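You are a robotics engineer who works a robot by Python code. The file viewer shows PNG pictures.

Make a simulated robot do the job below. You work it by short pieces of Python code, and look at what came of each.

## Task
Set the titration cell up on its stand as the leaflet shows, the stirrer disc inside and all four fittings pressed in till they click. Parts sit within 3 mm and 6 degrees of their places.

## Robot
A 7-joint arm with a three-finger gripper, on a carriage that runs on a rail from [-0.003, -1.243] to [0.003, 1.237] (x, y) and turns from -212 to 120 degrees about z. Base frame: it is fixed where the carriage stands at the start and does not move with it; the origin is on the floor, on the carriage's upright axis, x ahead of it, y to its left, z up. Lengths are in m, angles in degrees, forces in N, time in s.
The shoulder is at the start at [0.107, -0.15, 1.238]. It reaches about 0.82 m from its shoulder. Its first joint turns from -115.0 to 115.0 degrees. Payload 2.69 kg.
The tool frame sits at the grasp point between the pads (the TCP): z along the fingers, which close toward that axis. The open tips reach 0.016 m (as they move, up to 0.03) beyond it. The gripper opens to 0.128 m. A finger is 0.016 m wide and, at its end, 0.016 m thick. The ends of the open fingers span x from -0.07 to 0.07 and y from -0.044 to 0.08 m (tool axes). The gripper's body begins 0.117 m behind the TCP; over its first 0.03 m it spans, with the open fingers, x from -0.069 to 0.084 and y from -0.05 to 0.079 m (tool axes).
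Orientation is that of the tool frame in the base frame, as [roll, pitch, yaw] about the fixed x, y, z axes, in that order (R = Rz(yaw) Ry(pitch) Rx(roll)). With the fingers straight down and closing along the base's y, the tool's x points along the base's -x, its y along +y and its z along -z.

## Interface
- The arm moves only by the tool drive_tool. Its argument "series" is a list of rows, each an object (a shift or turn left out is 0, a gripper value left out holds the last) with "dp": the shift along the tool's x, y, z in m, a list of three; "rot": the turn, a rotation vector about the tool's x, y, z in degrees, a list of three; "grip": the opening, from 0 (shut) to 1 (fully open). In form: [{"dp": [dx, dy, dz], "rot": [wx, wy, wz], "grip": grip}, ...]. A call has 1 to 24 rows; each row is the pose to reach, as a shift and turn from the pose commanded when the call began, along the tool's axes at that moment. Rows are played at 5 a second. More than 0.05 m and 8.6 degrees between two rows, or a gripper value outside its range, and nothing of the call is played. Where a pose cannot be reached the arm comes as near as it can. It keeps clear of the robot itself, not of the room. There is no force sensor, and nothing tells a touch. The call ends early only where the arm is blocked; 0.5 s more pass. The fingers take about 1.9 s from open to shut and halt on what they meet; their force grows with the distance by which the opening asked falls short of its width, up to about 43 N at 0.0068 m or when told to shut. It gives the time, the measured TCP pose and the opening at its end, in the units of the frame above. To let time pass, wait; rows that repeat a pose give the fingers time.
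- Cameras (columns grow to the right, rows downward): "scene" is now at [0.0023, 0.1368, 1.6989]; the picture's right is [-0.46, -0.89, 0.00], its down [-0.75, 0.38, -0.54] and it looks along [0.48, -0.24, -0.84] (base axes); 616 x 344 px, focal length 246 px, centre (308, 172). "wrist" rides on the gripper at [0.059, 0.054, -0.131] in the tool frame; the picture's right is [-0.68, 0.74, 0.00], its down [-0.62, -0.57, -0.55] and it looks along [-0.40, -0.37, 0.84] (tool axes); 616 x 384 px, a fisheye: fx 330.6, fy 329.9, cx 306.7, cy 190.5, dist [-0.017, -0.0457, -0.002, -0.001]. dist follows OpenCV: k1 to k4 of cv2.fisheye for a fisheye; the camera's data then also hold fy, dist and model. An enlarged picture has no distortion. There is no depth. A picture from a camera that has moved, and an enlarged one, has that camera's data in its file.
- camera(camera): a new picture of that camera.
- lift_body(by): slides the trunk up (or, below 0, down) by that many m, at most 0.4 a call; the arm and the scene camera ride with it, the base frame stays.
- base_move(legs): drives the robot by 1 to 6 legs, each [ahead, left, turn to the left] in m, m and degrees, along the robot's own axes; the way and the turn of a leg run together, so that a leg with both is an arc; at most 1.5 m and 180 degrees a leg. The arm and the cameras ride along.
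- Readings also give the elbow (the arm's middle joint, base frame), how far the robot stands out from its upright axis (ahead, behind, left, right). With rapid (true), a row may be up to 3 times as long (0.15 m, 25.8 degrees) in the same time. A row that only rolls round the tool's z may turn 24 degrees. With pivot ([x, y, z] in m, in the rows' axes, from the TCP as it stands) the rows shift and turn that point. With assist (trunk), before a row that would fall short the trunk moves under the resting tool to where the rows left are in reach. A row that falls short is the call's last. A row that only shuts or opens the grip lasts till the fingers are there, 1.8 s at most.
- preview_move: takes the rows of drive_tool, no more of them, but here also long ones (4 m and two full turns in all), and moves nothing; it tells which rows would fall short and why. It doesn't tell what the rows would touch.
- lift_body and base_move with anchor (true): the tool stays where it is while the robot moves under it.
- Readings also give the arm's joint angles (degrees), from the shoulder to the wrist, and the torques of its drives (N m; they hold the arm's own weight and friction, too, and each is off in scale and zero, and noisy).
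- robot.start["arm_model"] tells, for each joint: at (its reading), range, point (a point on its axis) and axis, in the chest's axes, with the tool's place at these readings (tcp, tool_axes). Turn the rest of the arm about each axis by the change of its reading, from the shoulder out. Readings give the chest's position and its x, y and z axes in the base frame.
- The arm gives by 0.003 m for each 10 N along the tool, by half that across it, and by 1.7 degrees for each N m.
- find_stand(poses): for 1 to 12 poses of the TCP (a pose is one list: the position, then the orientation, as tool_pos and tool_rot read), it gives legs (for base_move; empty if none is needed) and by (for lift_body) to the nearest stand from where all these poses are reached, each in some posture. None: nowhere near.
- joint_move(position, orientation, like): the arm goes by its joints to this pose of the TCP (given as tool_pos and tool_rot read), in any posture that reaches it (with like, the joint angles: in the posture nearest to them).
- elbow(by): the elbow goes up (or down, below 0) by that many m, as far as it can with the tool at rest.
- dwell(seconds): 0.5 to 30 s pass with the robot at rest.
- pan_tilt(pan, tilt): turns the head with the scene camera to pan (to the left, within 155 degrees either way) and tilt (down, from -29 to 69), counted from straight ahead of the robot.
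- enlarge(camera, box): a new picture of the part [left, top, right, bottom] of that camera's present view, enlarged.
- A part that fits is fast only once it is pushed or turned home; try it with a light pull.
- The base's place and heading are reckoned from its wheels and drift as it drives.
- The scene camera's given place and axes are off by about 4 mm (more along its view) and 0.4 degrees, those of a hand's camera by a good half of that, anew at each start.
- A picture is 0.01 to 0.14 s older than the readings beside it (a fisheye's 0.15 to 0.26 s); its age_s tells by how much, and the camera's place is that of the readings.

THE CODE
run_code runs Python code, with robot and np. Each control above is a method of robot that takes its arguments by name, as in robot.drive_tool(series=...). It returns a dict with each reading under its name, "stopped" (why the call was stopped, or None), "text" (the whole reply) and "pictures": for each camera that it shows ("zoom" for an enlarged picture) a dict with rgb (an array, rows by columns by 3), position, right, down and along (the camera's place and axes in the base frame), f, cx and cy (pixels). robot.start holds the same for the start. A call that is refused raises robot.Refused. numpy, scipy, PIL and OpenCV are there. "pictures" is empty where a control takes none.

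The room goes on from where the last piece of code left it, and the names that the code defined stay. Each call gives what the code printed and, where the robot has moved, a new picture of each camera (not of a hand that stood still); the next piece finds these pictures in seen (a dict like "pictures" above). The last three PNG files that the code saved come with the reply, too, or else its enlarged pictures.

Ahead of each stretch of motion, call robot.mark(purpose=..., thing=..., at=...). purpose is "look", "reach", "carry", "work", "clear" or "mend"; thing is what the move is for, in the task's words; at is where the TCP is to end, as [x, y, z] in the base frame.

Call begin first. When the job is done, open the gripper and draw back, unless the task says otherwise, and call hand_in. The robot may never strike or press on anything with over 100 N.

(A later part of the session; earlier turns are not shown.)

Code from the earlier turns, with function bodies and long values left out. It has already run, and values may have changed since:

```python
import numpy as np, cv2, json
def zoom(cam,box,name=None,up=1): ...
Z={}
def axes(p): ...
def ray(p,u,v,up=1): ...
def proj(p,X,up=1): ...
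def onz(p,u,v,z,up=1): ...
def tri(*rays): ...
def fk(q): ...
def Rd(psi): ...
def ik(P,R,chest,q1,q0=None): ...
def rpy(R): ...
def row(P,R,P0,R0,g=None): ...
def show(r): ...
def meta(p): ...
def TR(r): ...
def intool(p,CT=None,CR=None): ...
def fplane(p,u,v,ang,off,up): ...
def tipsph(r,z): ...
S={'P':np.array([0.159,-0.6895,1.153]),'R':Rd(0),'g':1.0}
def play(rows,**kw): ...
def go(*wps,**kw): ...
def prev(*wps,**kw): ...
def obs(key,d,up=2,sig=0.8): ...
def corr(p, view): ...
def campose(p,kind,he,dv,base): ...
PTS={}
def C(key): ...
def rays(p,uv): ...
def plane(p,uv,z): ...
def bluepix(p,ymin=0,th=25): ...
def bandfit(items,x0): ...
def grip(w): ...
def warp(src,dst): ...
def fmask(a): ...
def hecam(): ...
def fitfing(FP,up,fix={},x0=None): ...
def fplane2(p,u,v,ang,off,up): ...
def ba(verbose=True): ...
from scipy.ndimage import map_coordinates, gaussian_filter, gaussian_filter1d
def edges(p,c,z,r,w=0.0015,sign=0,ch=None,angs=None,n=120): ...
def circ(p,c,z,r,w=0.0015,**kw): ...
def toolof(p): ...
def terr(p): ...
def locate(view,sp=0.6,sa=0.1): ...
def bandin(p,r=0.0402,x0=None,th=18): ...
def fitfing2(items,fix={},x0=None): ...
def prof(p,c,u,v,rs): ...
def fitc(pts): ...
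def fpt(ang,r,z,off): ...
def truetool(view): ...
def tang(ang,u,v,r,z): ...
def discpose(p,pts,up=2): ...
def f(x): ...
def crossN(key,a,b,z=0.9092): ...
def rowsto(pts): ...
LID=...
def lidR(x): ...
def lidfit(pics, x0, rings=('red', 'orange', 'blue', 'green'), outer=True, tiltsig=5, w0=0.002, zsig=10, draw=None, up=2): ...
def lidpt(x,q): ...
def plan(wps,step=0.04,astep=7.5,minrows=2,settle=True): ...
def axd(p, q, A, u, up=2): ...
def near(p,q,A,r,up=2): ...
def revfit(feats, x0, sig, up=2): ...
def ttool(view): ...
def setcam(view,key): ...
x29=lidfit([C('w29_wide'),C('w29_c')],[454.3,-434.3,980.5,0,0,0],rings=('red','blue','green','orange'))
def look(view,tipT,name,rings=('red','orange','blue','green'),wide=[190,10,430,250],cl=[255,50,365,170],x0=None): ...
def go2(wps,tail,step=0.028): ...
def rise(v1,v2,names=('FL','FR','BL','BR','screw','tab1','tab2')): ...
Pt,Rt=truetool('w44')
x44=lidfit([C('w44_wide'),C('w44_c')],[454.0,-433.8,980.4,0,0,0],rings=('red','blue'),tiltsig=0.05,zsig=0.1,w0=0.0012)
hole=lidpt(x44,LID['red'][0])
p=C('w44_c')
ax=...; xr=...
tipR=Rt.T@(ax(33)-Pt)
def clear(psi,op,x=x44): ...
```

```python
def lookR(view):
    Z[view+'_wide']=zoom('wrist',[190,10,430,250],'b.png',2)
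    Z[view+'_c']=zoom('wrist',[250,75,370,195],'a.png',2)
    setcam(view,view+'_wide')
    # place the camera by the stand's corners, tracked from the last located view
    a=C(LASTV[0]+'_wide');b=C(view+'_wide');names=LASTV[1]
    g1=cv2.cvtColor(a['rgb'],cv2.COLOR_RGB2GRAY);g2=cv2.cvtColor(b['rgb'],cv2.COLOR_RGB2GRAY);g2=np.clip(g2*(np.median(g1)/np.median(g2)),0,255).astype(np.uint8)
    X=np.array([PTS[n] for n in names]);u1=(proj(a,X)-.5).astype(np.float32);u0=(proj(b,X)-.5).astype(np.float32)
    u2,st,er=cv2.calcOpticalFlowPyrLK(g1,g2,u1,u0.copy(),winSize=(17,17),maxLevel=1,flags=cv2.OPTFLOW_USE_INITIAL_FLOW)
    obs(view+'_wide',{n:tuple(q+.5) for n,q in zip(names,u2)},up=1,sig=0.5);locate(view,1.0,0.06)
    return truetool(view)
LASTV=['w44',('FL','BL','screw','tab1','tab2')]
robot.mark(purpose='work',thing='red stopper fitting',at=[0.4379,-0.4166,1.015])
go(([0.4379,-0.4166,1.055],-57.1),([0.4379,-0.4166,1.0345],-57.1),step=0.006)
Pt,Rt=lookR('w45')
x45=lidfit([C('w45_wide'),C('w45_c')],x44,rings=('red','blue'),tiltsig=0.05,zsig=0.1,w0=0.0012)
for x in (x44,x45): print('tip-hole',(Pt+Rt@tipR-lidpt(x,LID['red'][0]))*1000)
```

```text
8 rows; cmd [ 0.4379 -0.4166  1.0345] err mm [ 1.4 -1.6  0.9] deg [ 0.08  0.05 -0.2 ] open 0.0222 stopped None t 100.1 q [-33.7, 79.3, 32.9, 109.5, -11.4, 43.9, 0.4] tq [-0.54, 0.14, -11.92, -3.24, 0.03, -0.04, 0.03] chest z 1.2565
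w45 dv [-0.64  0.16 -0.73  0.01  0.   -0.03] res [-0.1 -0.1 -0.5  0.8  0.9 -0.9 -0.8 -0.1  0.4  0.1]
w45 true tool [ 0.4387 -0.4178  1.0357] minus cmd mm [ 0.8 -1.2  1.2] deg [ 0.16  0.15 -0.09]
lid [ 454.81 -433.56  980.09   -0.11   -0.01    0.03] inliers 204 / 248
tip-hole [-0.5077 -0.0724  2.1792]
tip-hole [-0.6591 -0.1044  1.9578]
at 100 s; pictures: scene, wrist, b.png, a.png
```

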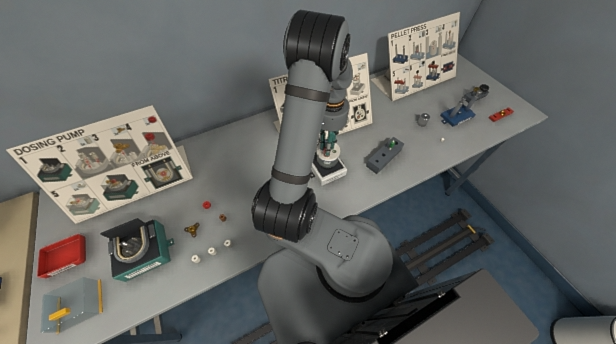

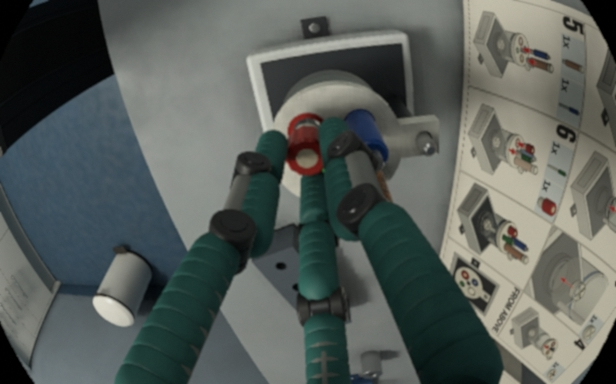

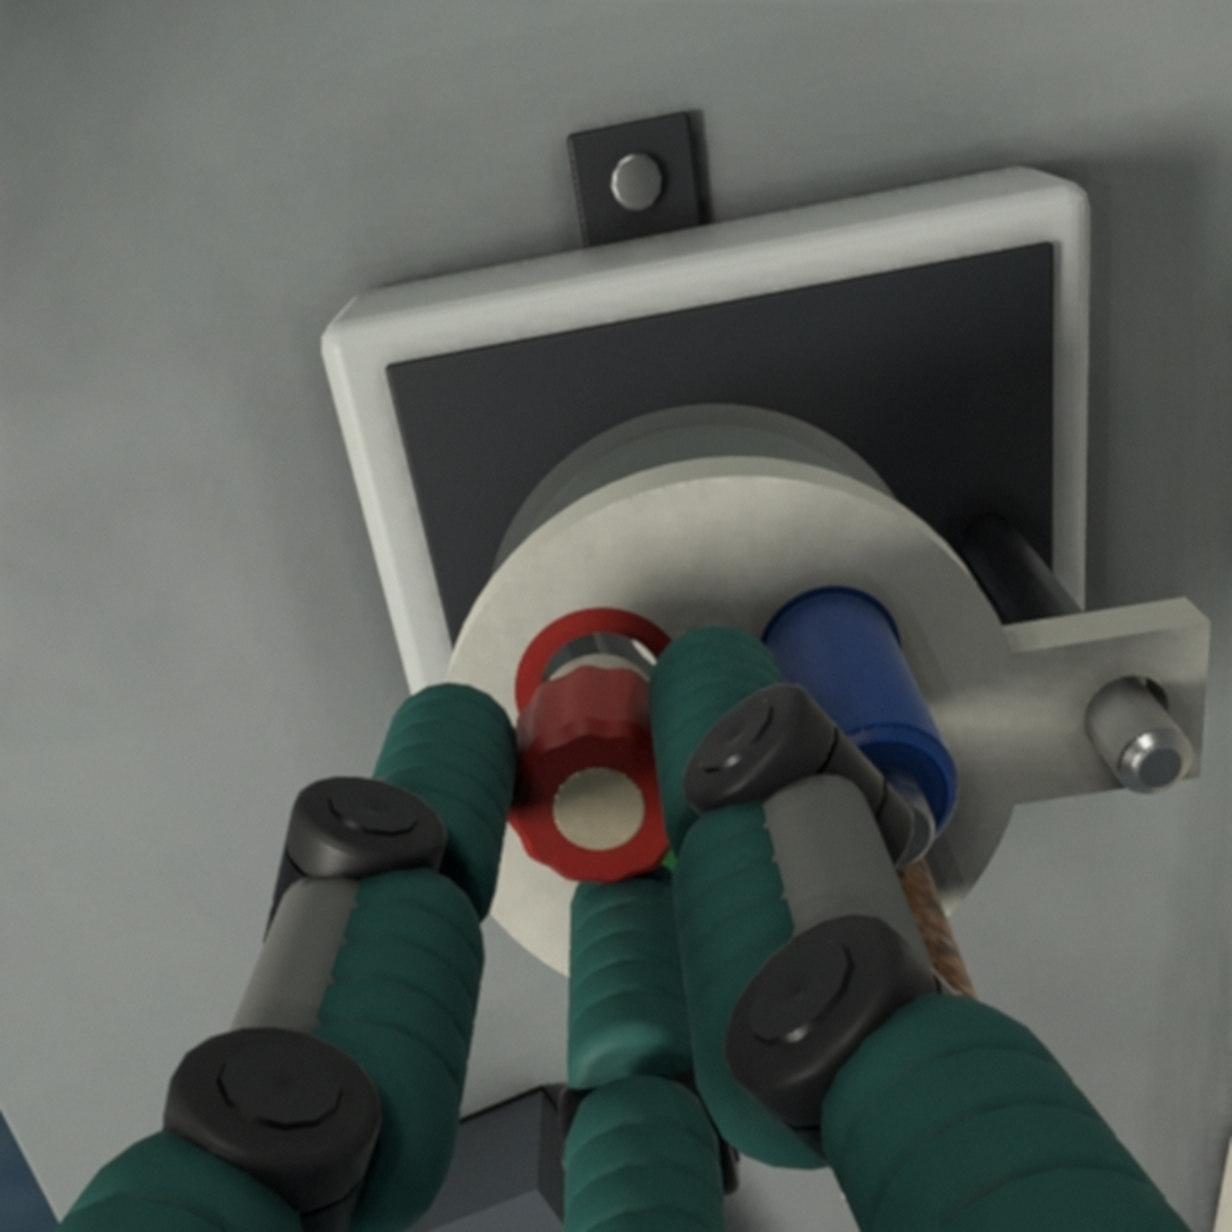

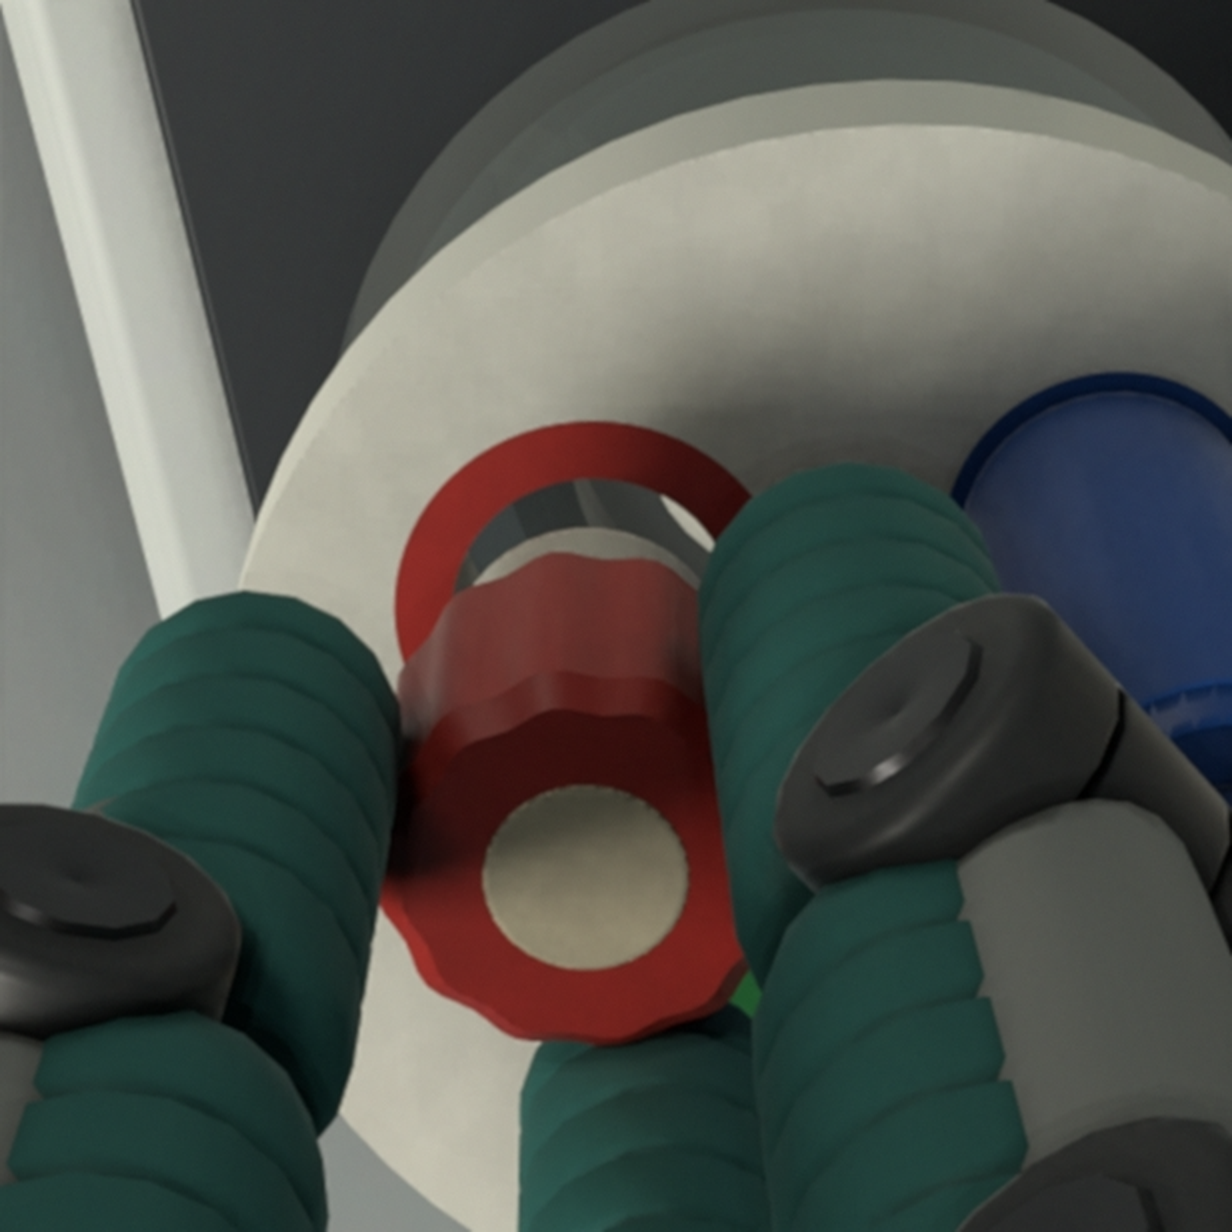

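```python
go(([0.4383,-0.4165,1.031],-57.1),([0.4383,-0.4165,1.022],-57.1),step=0.004)
LASTV[0]='w45';Pt,Rt=lookR('w46')
x46=lidfit([C('w46_wide'),C('w46_c')],x45,rings=('red','blue'),tiltsig=0.05,zsig=0.1,w0=0.0012)
for x in (x45,x46): print('tip-hole',(Pt+Rt@tipR-lidpt(x,LID['red'][0]))*1000)
```

```text
7 rows; cmd [ 0.4383 -0.4165  1.022 ] err mm [-0.5 -1.1 -0.2] deg [ 0.08  0.05 -0.2 ] open 0.0222 stopped None t 101.7 q [-34.0, 79.6, 34.9, 109.7, -10.7, 41.4, 1.1] tq [-0.49, 0.12, -12.07, -3.3, 0.08, -0.03, 0.03] chest z 1.2565
w46 dv [-0.59 -0.52  0.04 -0.01  0.01 -0.01] res [-0.1 -0.1 -0.1  0.2  0.1  0.6 -0.1 -0.2  0.1 -0.4]
w46 true tool [ 0.4392 -0.4177  1.0228] minus cmd mm [ 0.9 -1.2  0.8] deg [ 0.16  0.08 -0.  ]
lid [ 454.7  -433.64  979.88   -0.22   -0.01   -0.  ] inliers 131 / 163
tip-hole [ -0.0357  -0.0129 -10.8893]
tip-hole [  0.0422   0.0374 -10.6673]
at 102 s; pictures: scene, wrist, b.png, a.png
```

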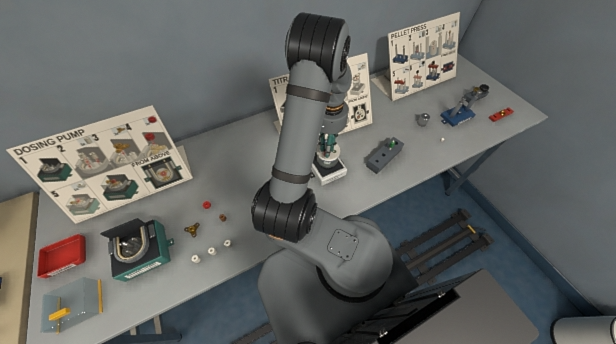

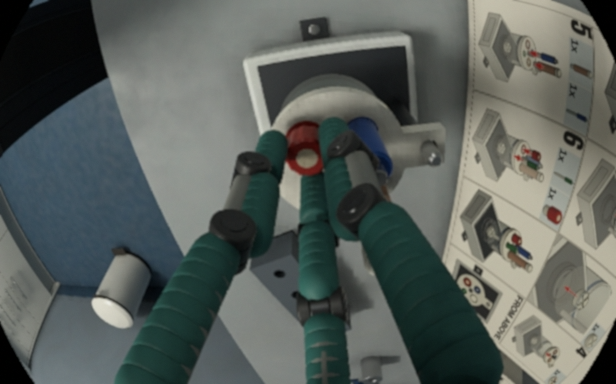

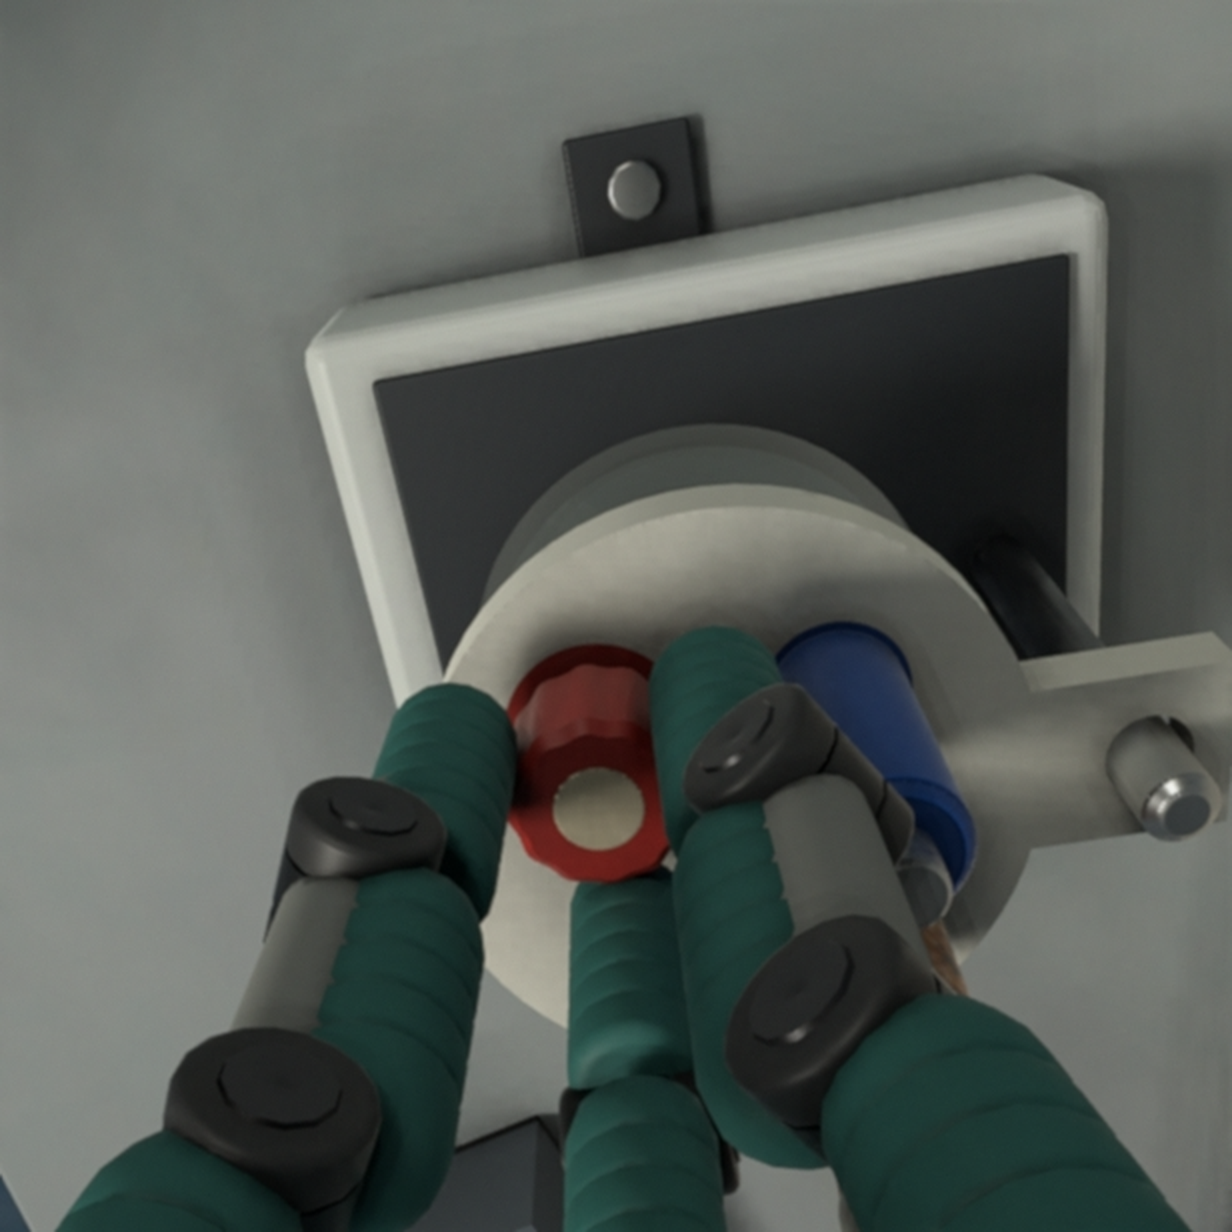

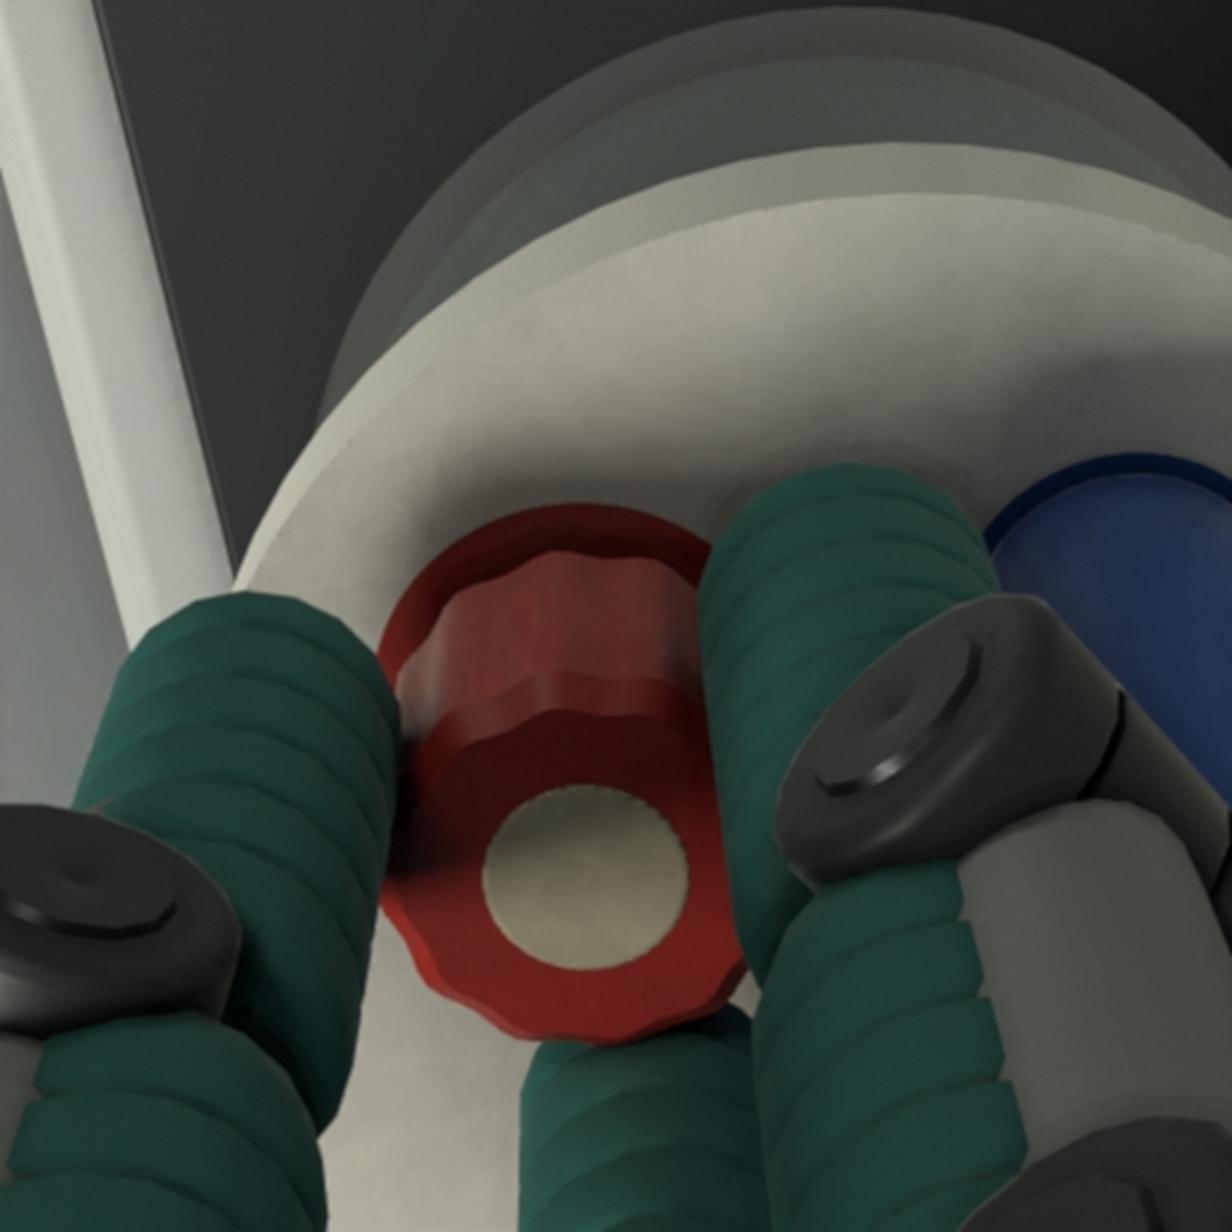

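```python
go(([0.4383,-0.4165,1.0128],-57.1),step=0.003)
LASTV[0]='w46';Pt,Rt=lookR('w47')
print('tip-hole',(Pt+Rt@tipR-lidpt(x46,LID['red'][0]))*1000)
```

```text
6 rows; cmd [ 0.4383 -0.4165  1.0128] err mm [-0.4 -1.4  6. ] deg [ 0.03  0.14 -0.2 ] open 0.0222 stopped None t 103.0 q [-34.0, 79.5, 35.6, 109.6, -10.7, 40.7, 1.6] tq [0.21, 0.09, -8.23, -1.81, 0.05, -0.28, -0.02] chest z 1.2572
w47 dv [-1.35  0.54 -0.33  0.    0.02  0.01] res [-0.1 -0.1 -0.1 -0.3  0.5 -0.  -0.3  0.3 -0.2  0.2]
w47 true tool [ 0.4387 -0.4177  1.0182] minus cmd mm [ 0.4 -1.2  5.4] deg [ 0.12  0.17 -0.09]
tip-hole [ -0.5387  -0.0005 -15.259 ]
at 103 s; pictures: scene, wrist, b.png, a.png
```

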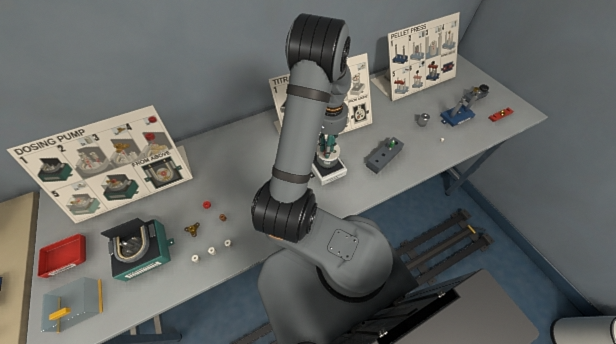

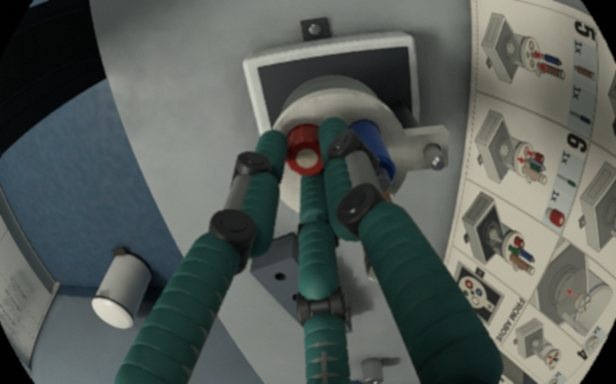

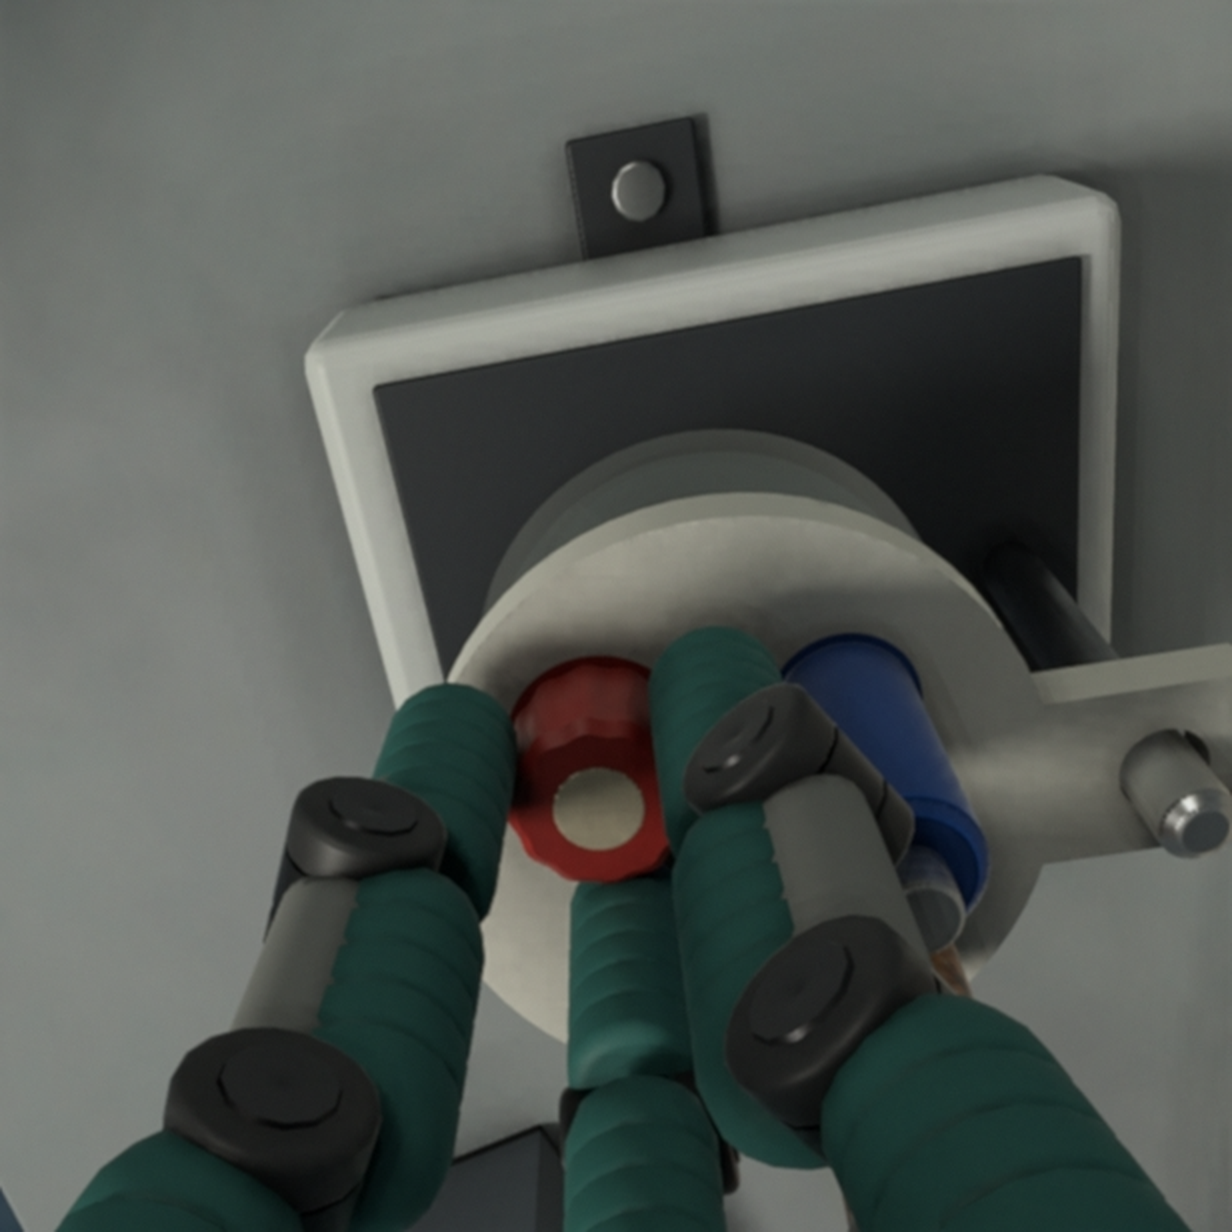

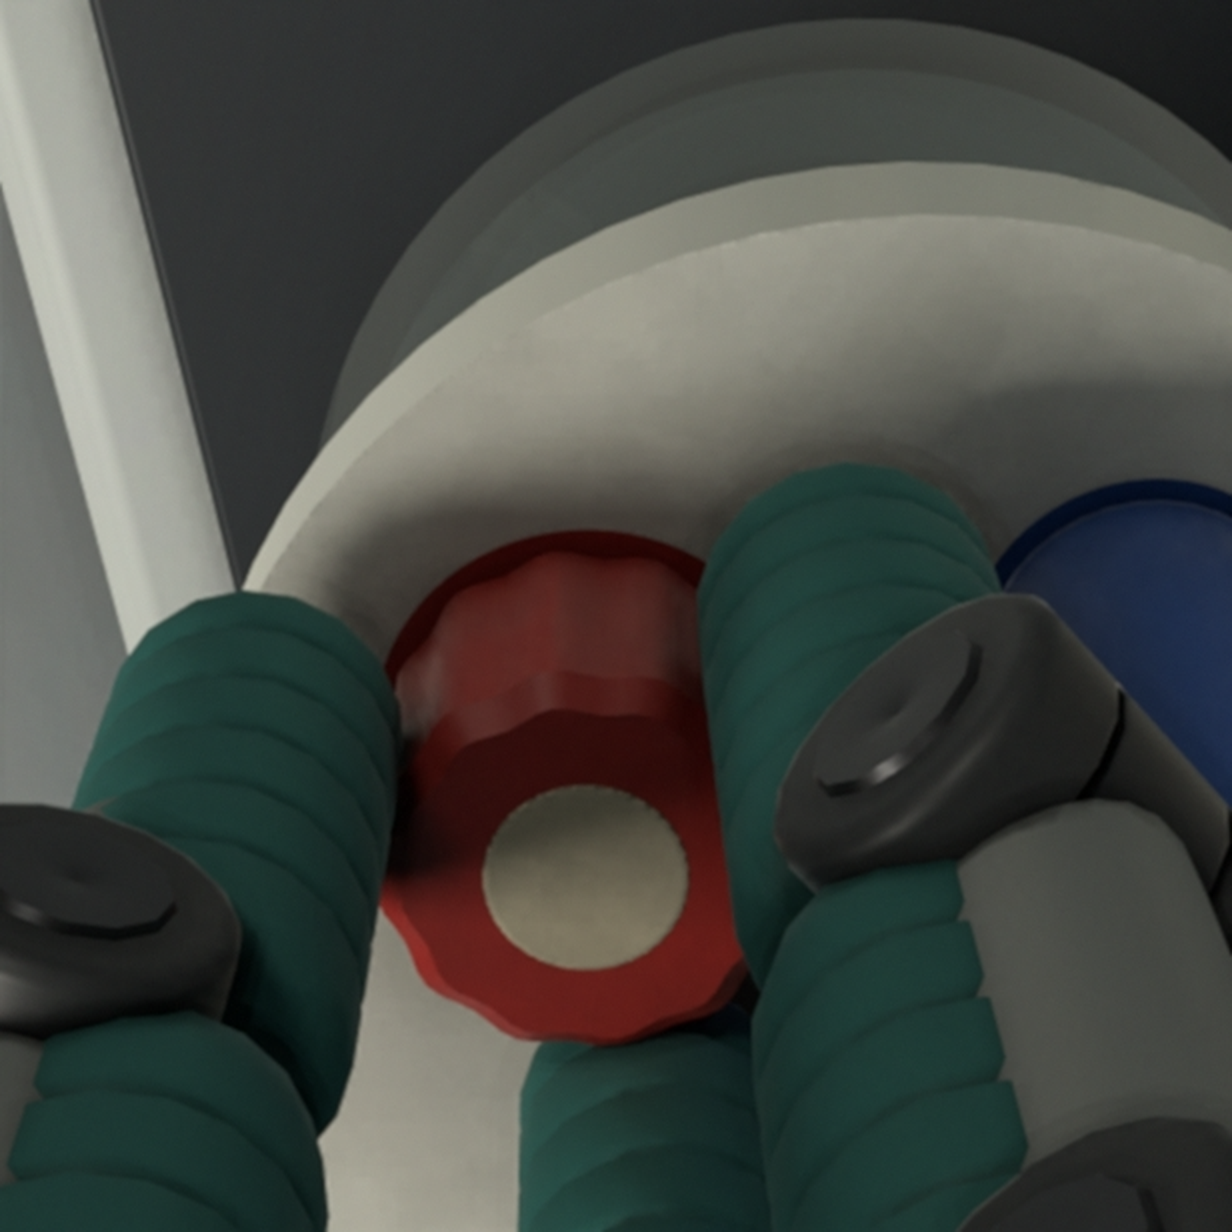

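```python
go(([0.4383,-0.4165,1.0213],-57.1),step=0.004)
LASTV[0]='w47';Pt,Rt=lookR('w48')
def edgecmp(k1,k2,cols,rng):
    out=[]
    for k in (k1,k2):
        g=gaussian_filter(Z[k]['rgb'].astype(float).mean(2),1);o=[]
        for c,(a,b) in zip(cols,rng):
            d=np.abs(np.gradient(g[a:b,c-2:c+3].mean(1)));i=np.argmax(d[1:-1])+1;o.append(a+i+0.5*(d[i-1]-d[i+1])/(d[i-1]-2*d[i]+d[i+1]))
        out.append(o)
    print(np.array(out).round(2))
print('red ring, blue ring, lid edge rows');edgecmp('w47_c','w48_c',[292,578,460],[(250,272),(228,246),(70,95)])
```

```text
6 rows; cmd [ 0.4383 -0.4165  1.0213] err mm [ 1.1 -0.6 -0.2] deg [ 0.28  0.3  -0.1 ] open 0.0222 stopped None t 104.5 q [-33.9, 79.5, 35.0, 109.8, -10.7, 41.3, 1.2] tq [0.23, -0.17, -13.37, -3.64, -0.04, 0.03, -0.03] chest z 1.2557
w48 dv [-0.72 -0.26 -1.58  0.    0.01 -0.01] res [ 0.2  0.1 -0.7  0.2  0.2 -0.5 -0.1  0.   0.3  0.1]
w48 true tool [ 0.4389 -0.4177  1.0209] minus cmd mm [ 0.6 -1.2 -0.4] deg [ 0.27  0.22 -0.05]
red ring, blue ring, lid edge rows
[[264.58 239.04  80.46]
 [264.7  239.06  80.4 ]]
at 105 s; pictures: scene, wrist, b.png, a.png
```

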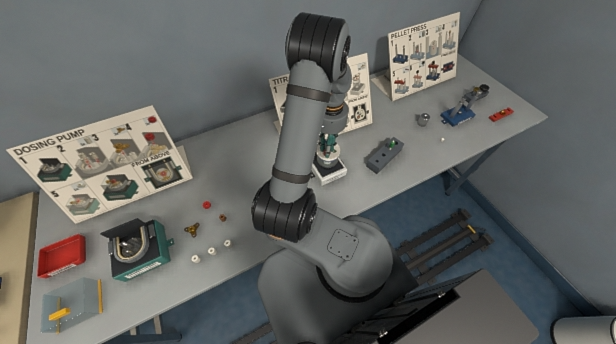

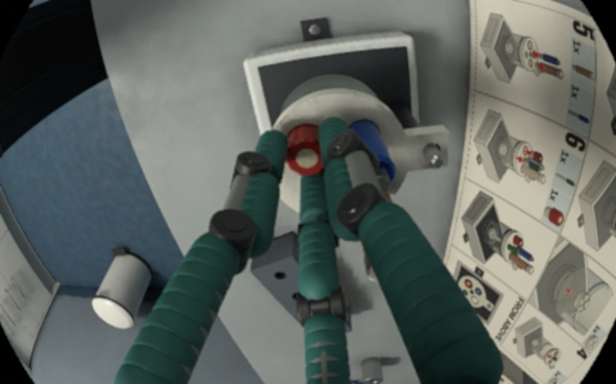

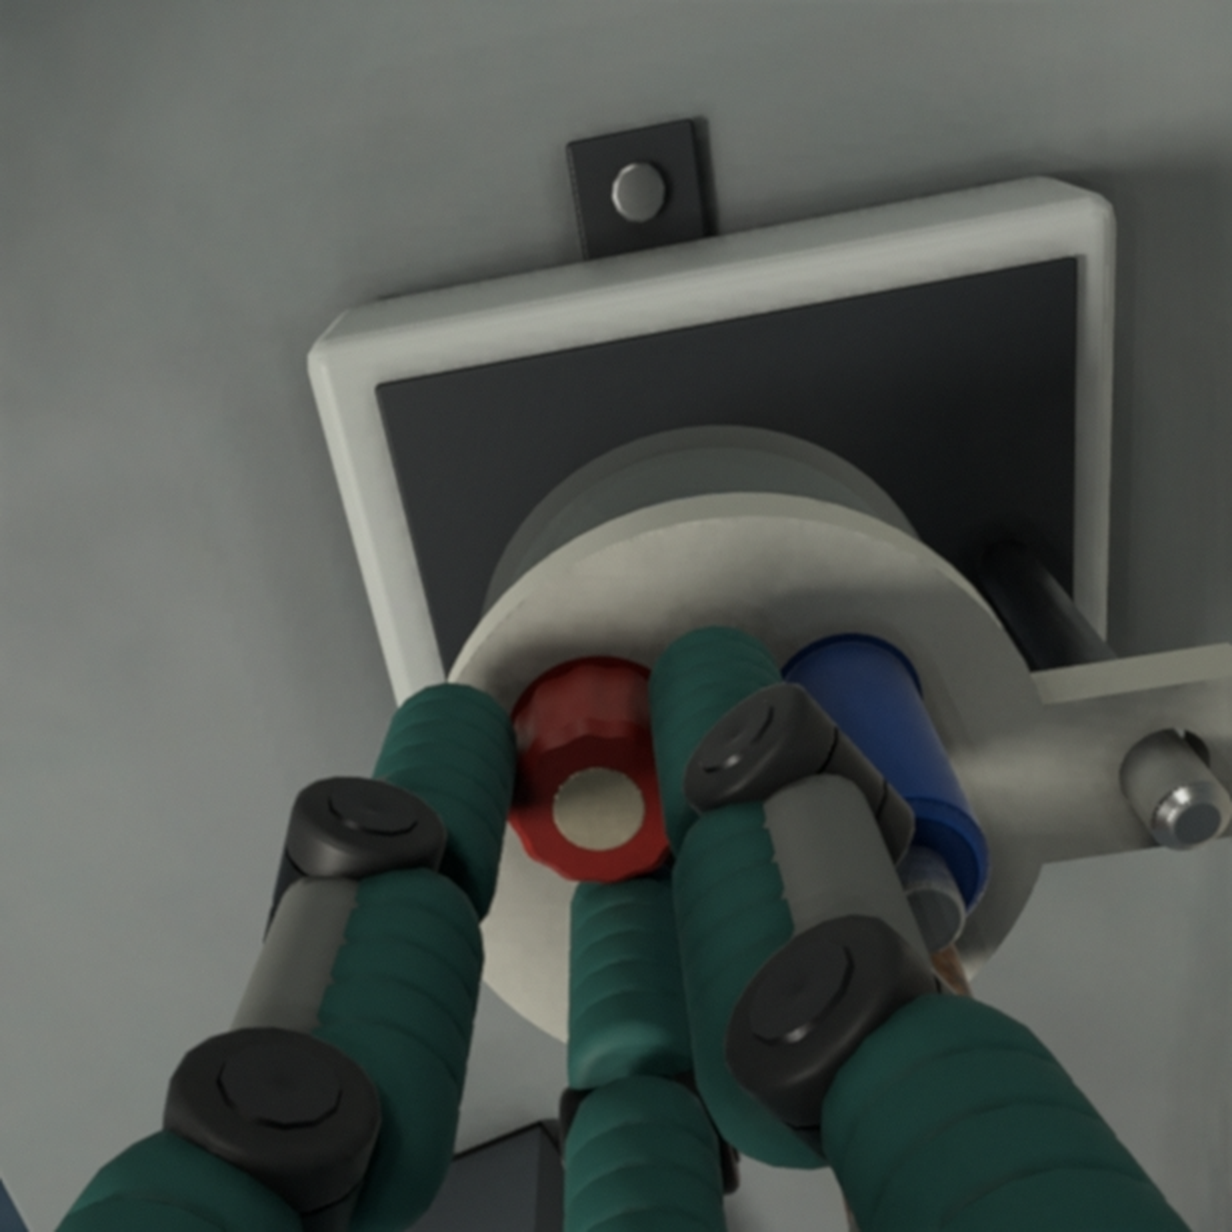

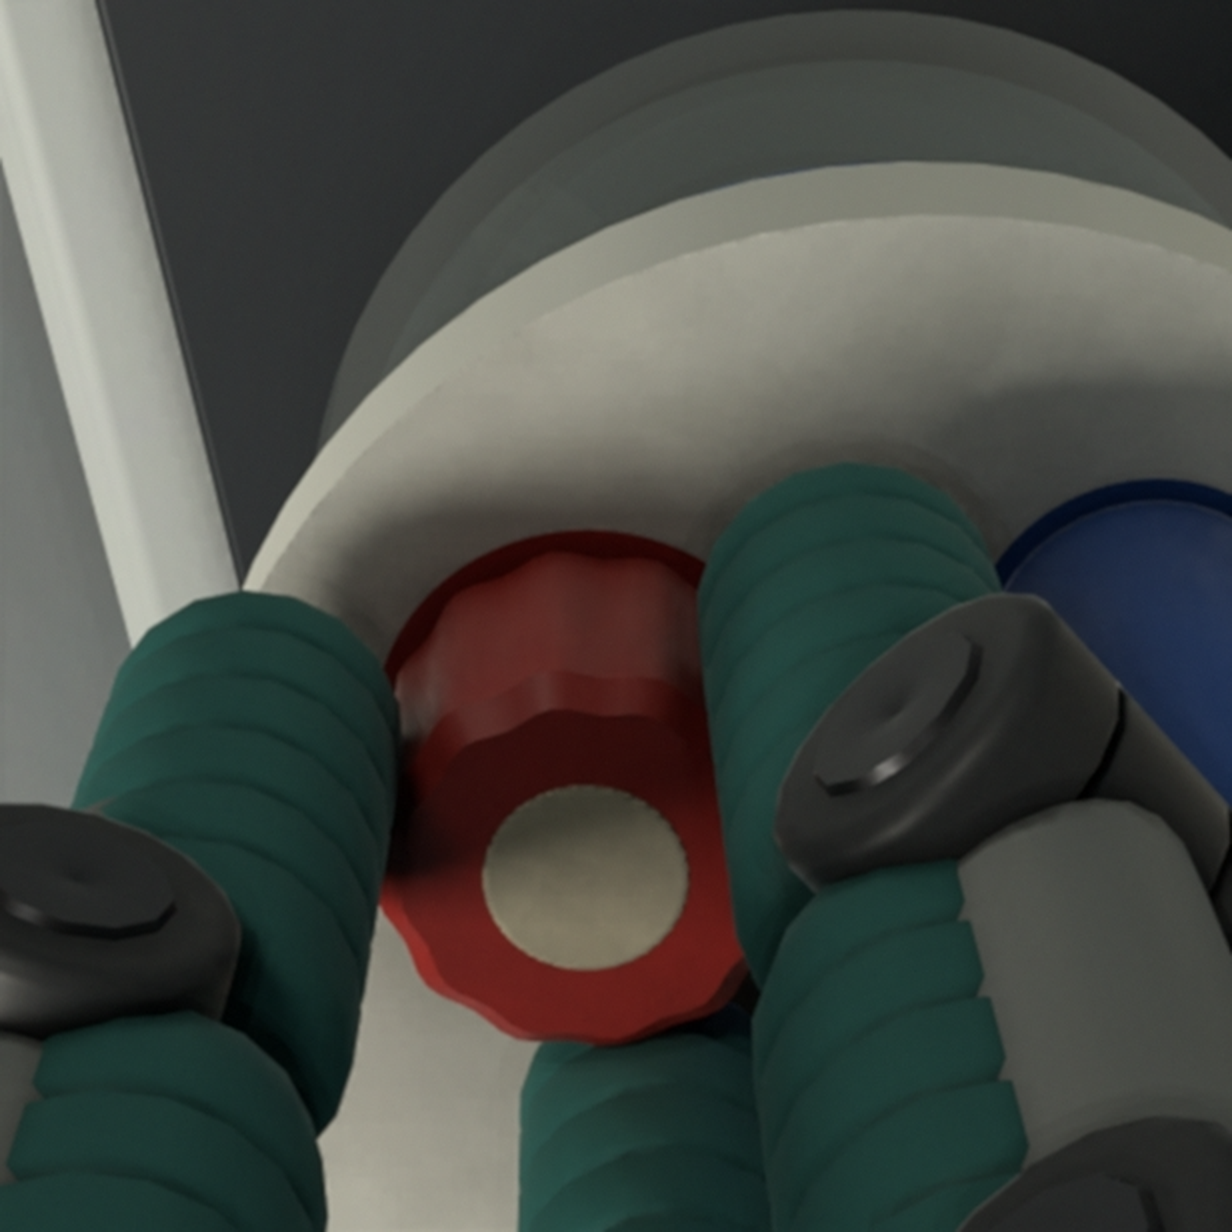

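```python
go(([0.4383,-0.4165,1.0174],-57.1),step=0.004,settle=False)
robot.mark(purpose='clear',thing='red stopper fitting',at=[0.437,-0.416,1.09])
grip(0.0265)
P=S['P'];g=S['g']
rows=rowsto([([0.4380,-0.4162,1.021],),([0.4378,-0.416,1.029],),([0.4372,-0.4155,1.041],),([0.436,-0.4145,1.057],),([0.433,-0.415,1.078],)])
keep=dict(S);S['P']=rows[-1][0]
more=plan((([0.42,-0.45,1.1],-53,0.027),([0.402,-0.63,1.05],-36,0.028),([0.3969,-0.6974,1.0],-30,0.028)),step=0.03,settle=False);S.update(keep)
Pn,Rn,gn=more[-1];more+=[(Pn+[0,0,-d],Rn,gn) for d in (0.008,0.013,0.015)]
robot.mark(purpose='reach',thing='green burette tip fitting',at=[0.397,-0.6984,0.96])
play(rows+more)
Z['w49_wide']=zoom('wrist',[195,0,425,230],'a.png',2);terr(Z['w49_wide'])
Z['w49_c']=zoom('wrist',[268,87,348,167],'b.png',2)
```

```text
3 rows; cmd [ 0.4383 -0.4165  1.0174] err mm [ 1.8 -0.7  1.3] deg [ 0.11  0.19 -0.2 ] open 0.0222 stopped None t 105.3 q [-33.9, 79.5, 35.4, 109.8, -10.6, 40.7, 1.4] tq [-0.77, 0.51, -12.2, -3.14, 0.01, -0.16, 0.04] chest z 1.2557
1 rows; cmd [ 0.4383 -0.4165  1.0174] err mm [ 1.8 -0.7  1.3] deg [ 0.03  0.14 -0.2 ] open 0.0265 stopped None t 105.9 q [-34.0, 79.6, 35.4, 109.9, -10.6, 40.6, 1.5] tq [-0.14, 0.05, -12.36, -2.91, 0.14, -0.03, -0.06] chest z 1.2557
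21 rows; cmd [ 0.3969 -0.6974  0.985 ] err mm [ 0.9 -1.9 -1.1] deg [ 0.55  0.15 -0.  ] open 0.0276 stopped None t 110.4 q [9.0, 57.8, 56.7, 72.7, -15.9, 59.6, -52.8] tq [-0.78, 0.37, -16.04, -3.7, 0.1, -0.02, 0.04] chest z 1.2575
tool (by camera) [ 0.3981 -0.6994  0.9849] err mm [ 1.2 -2.  -0.1] deg [0.41 0.07 0.08]
at 110 s; pictures: scene, wrist, a.png, b.png
```

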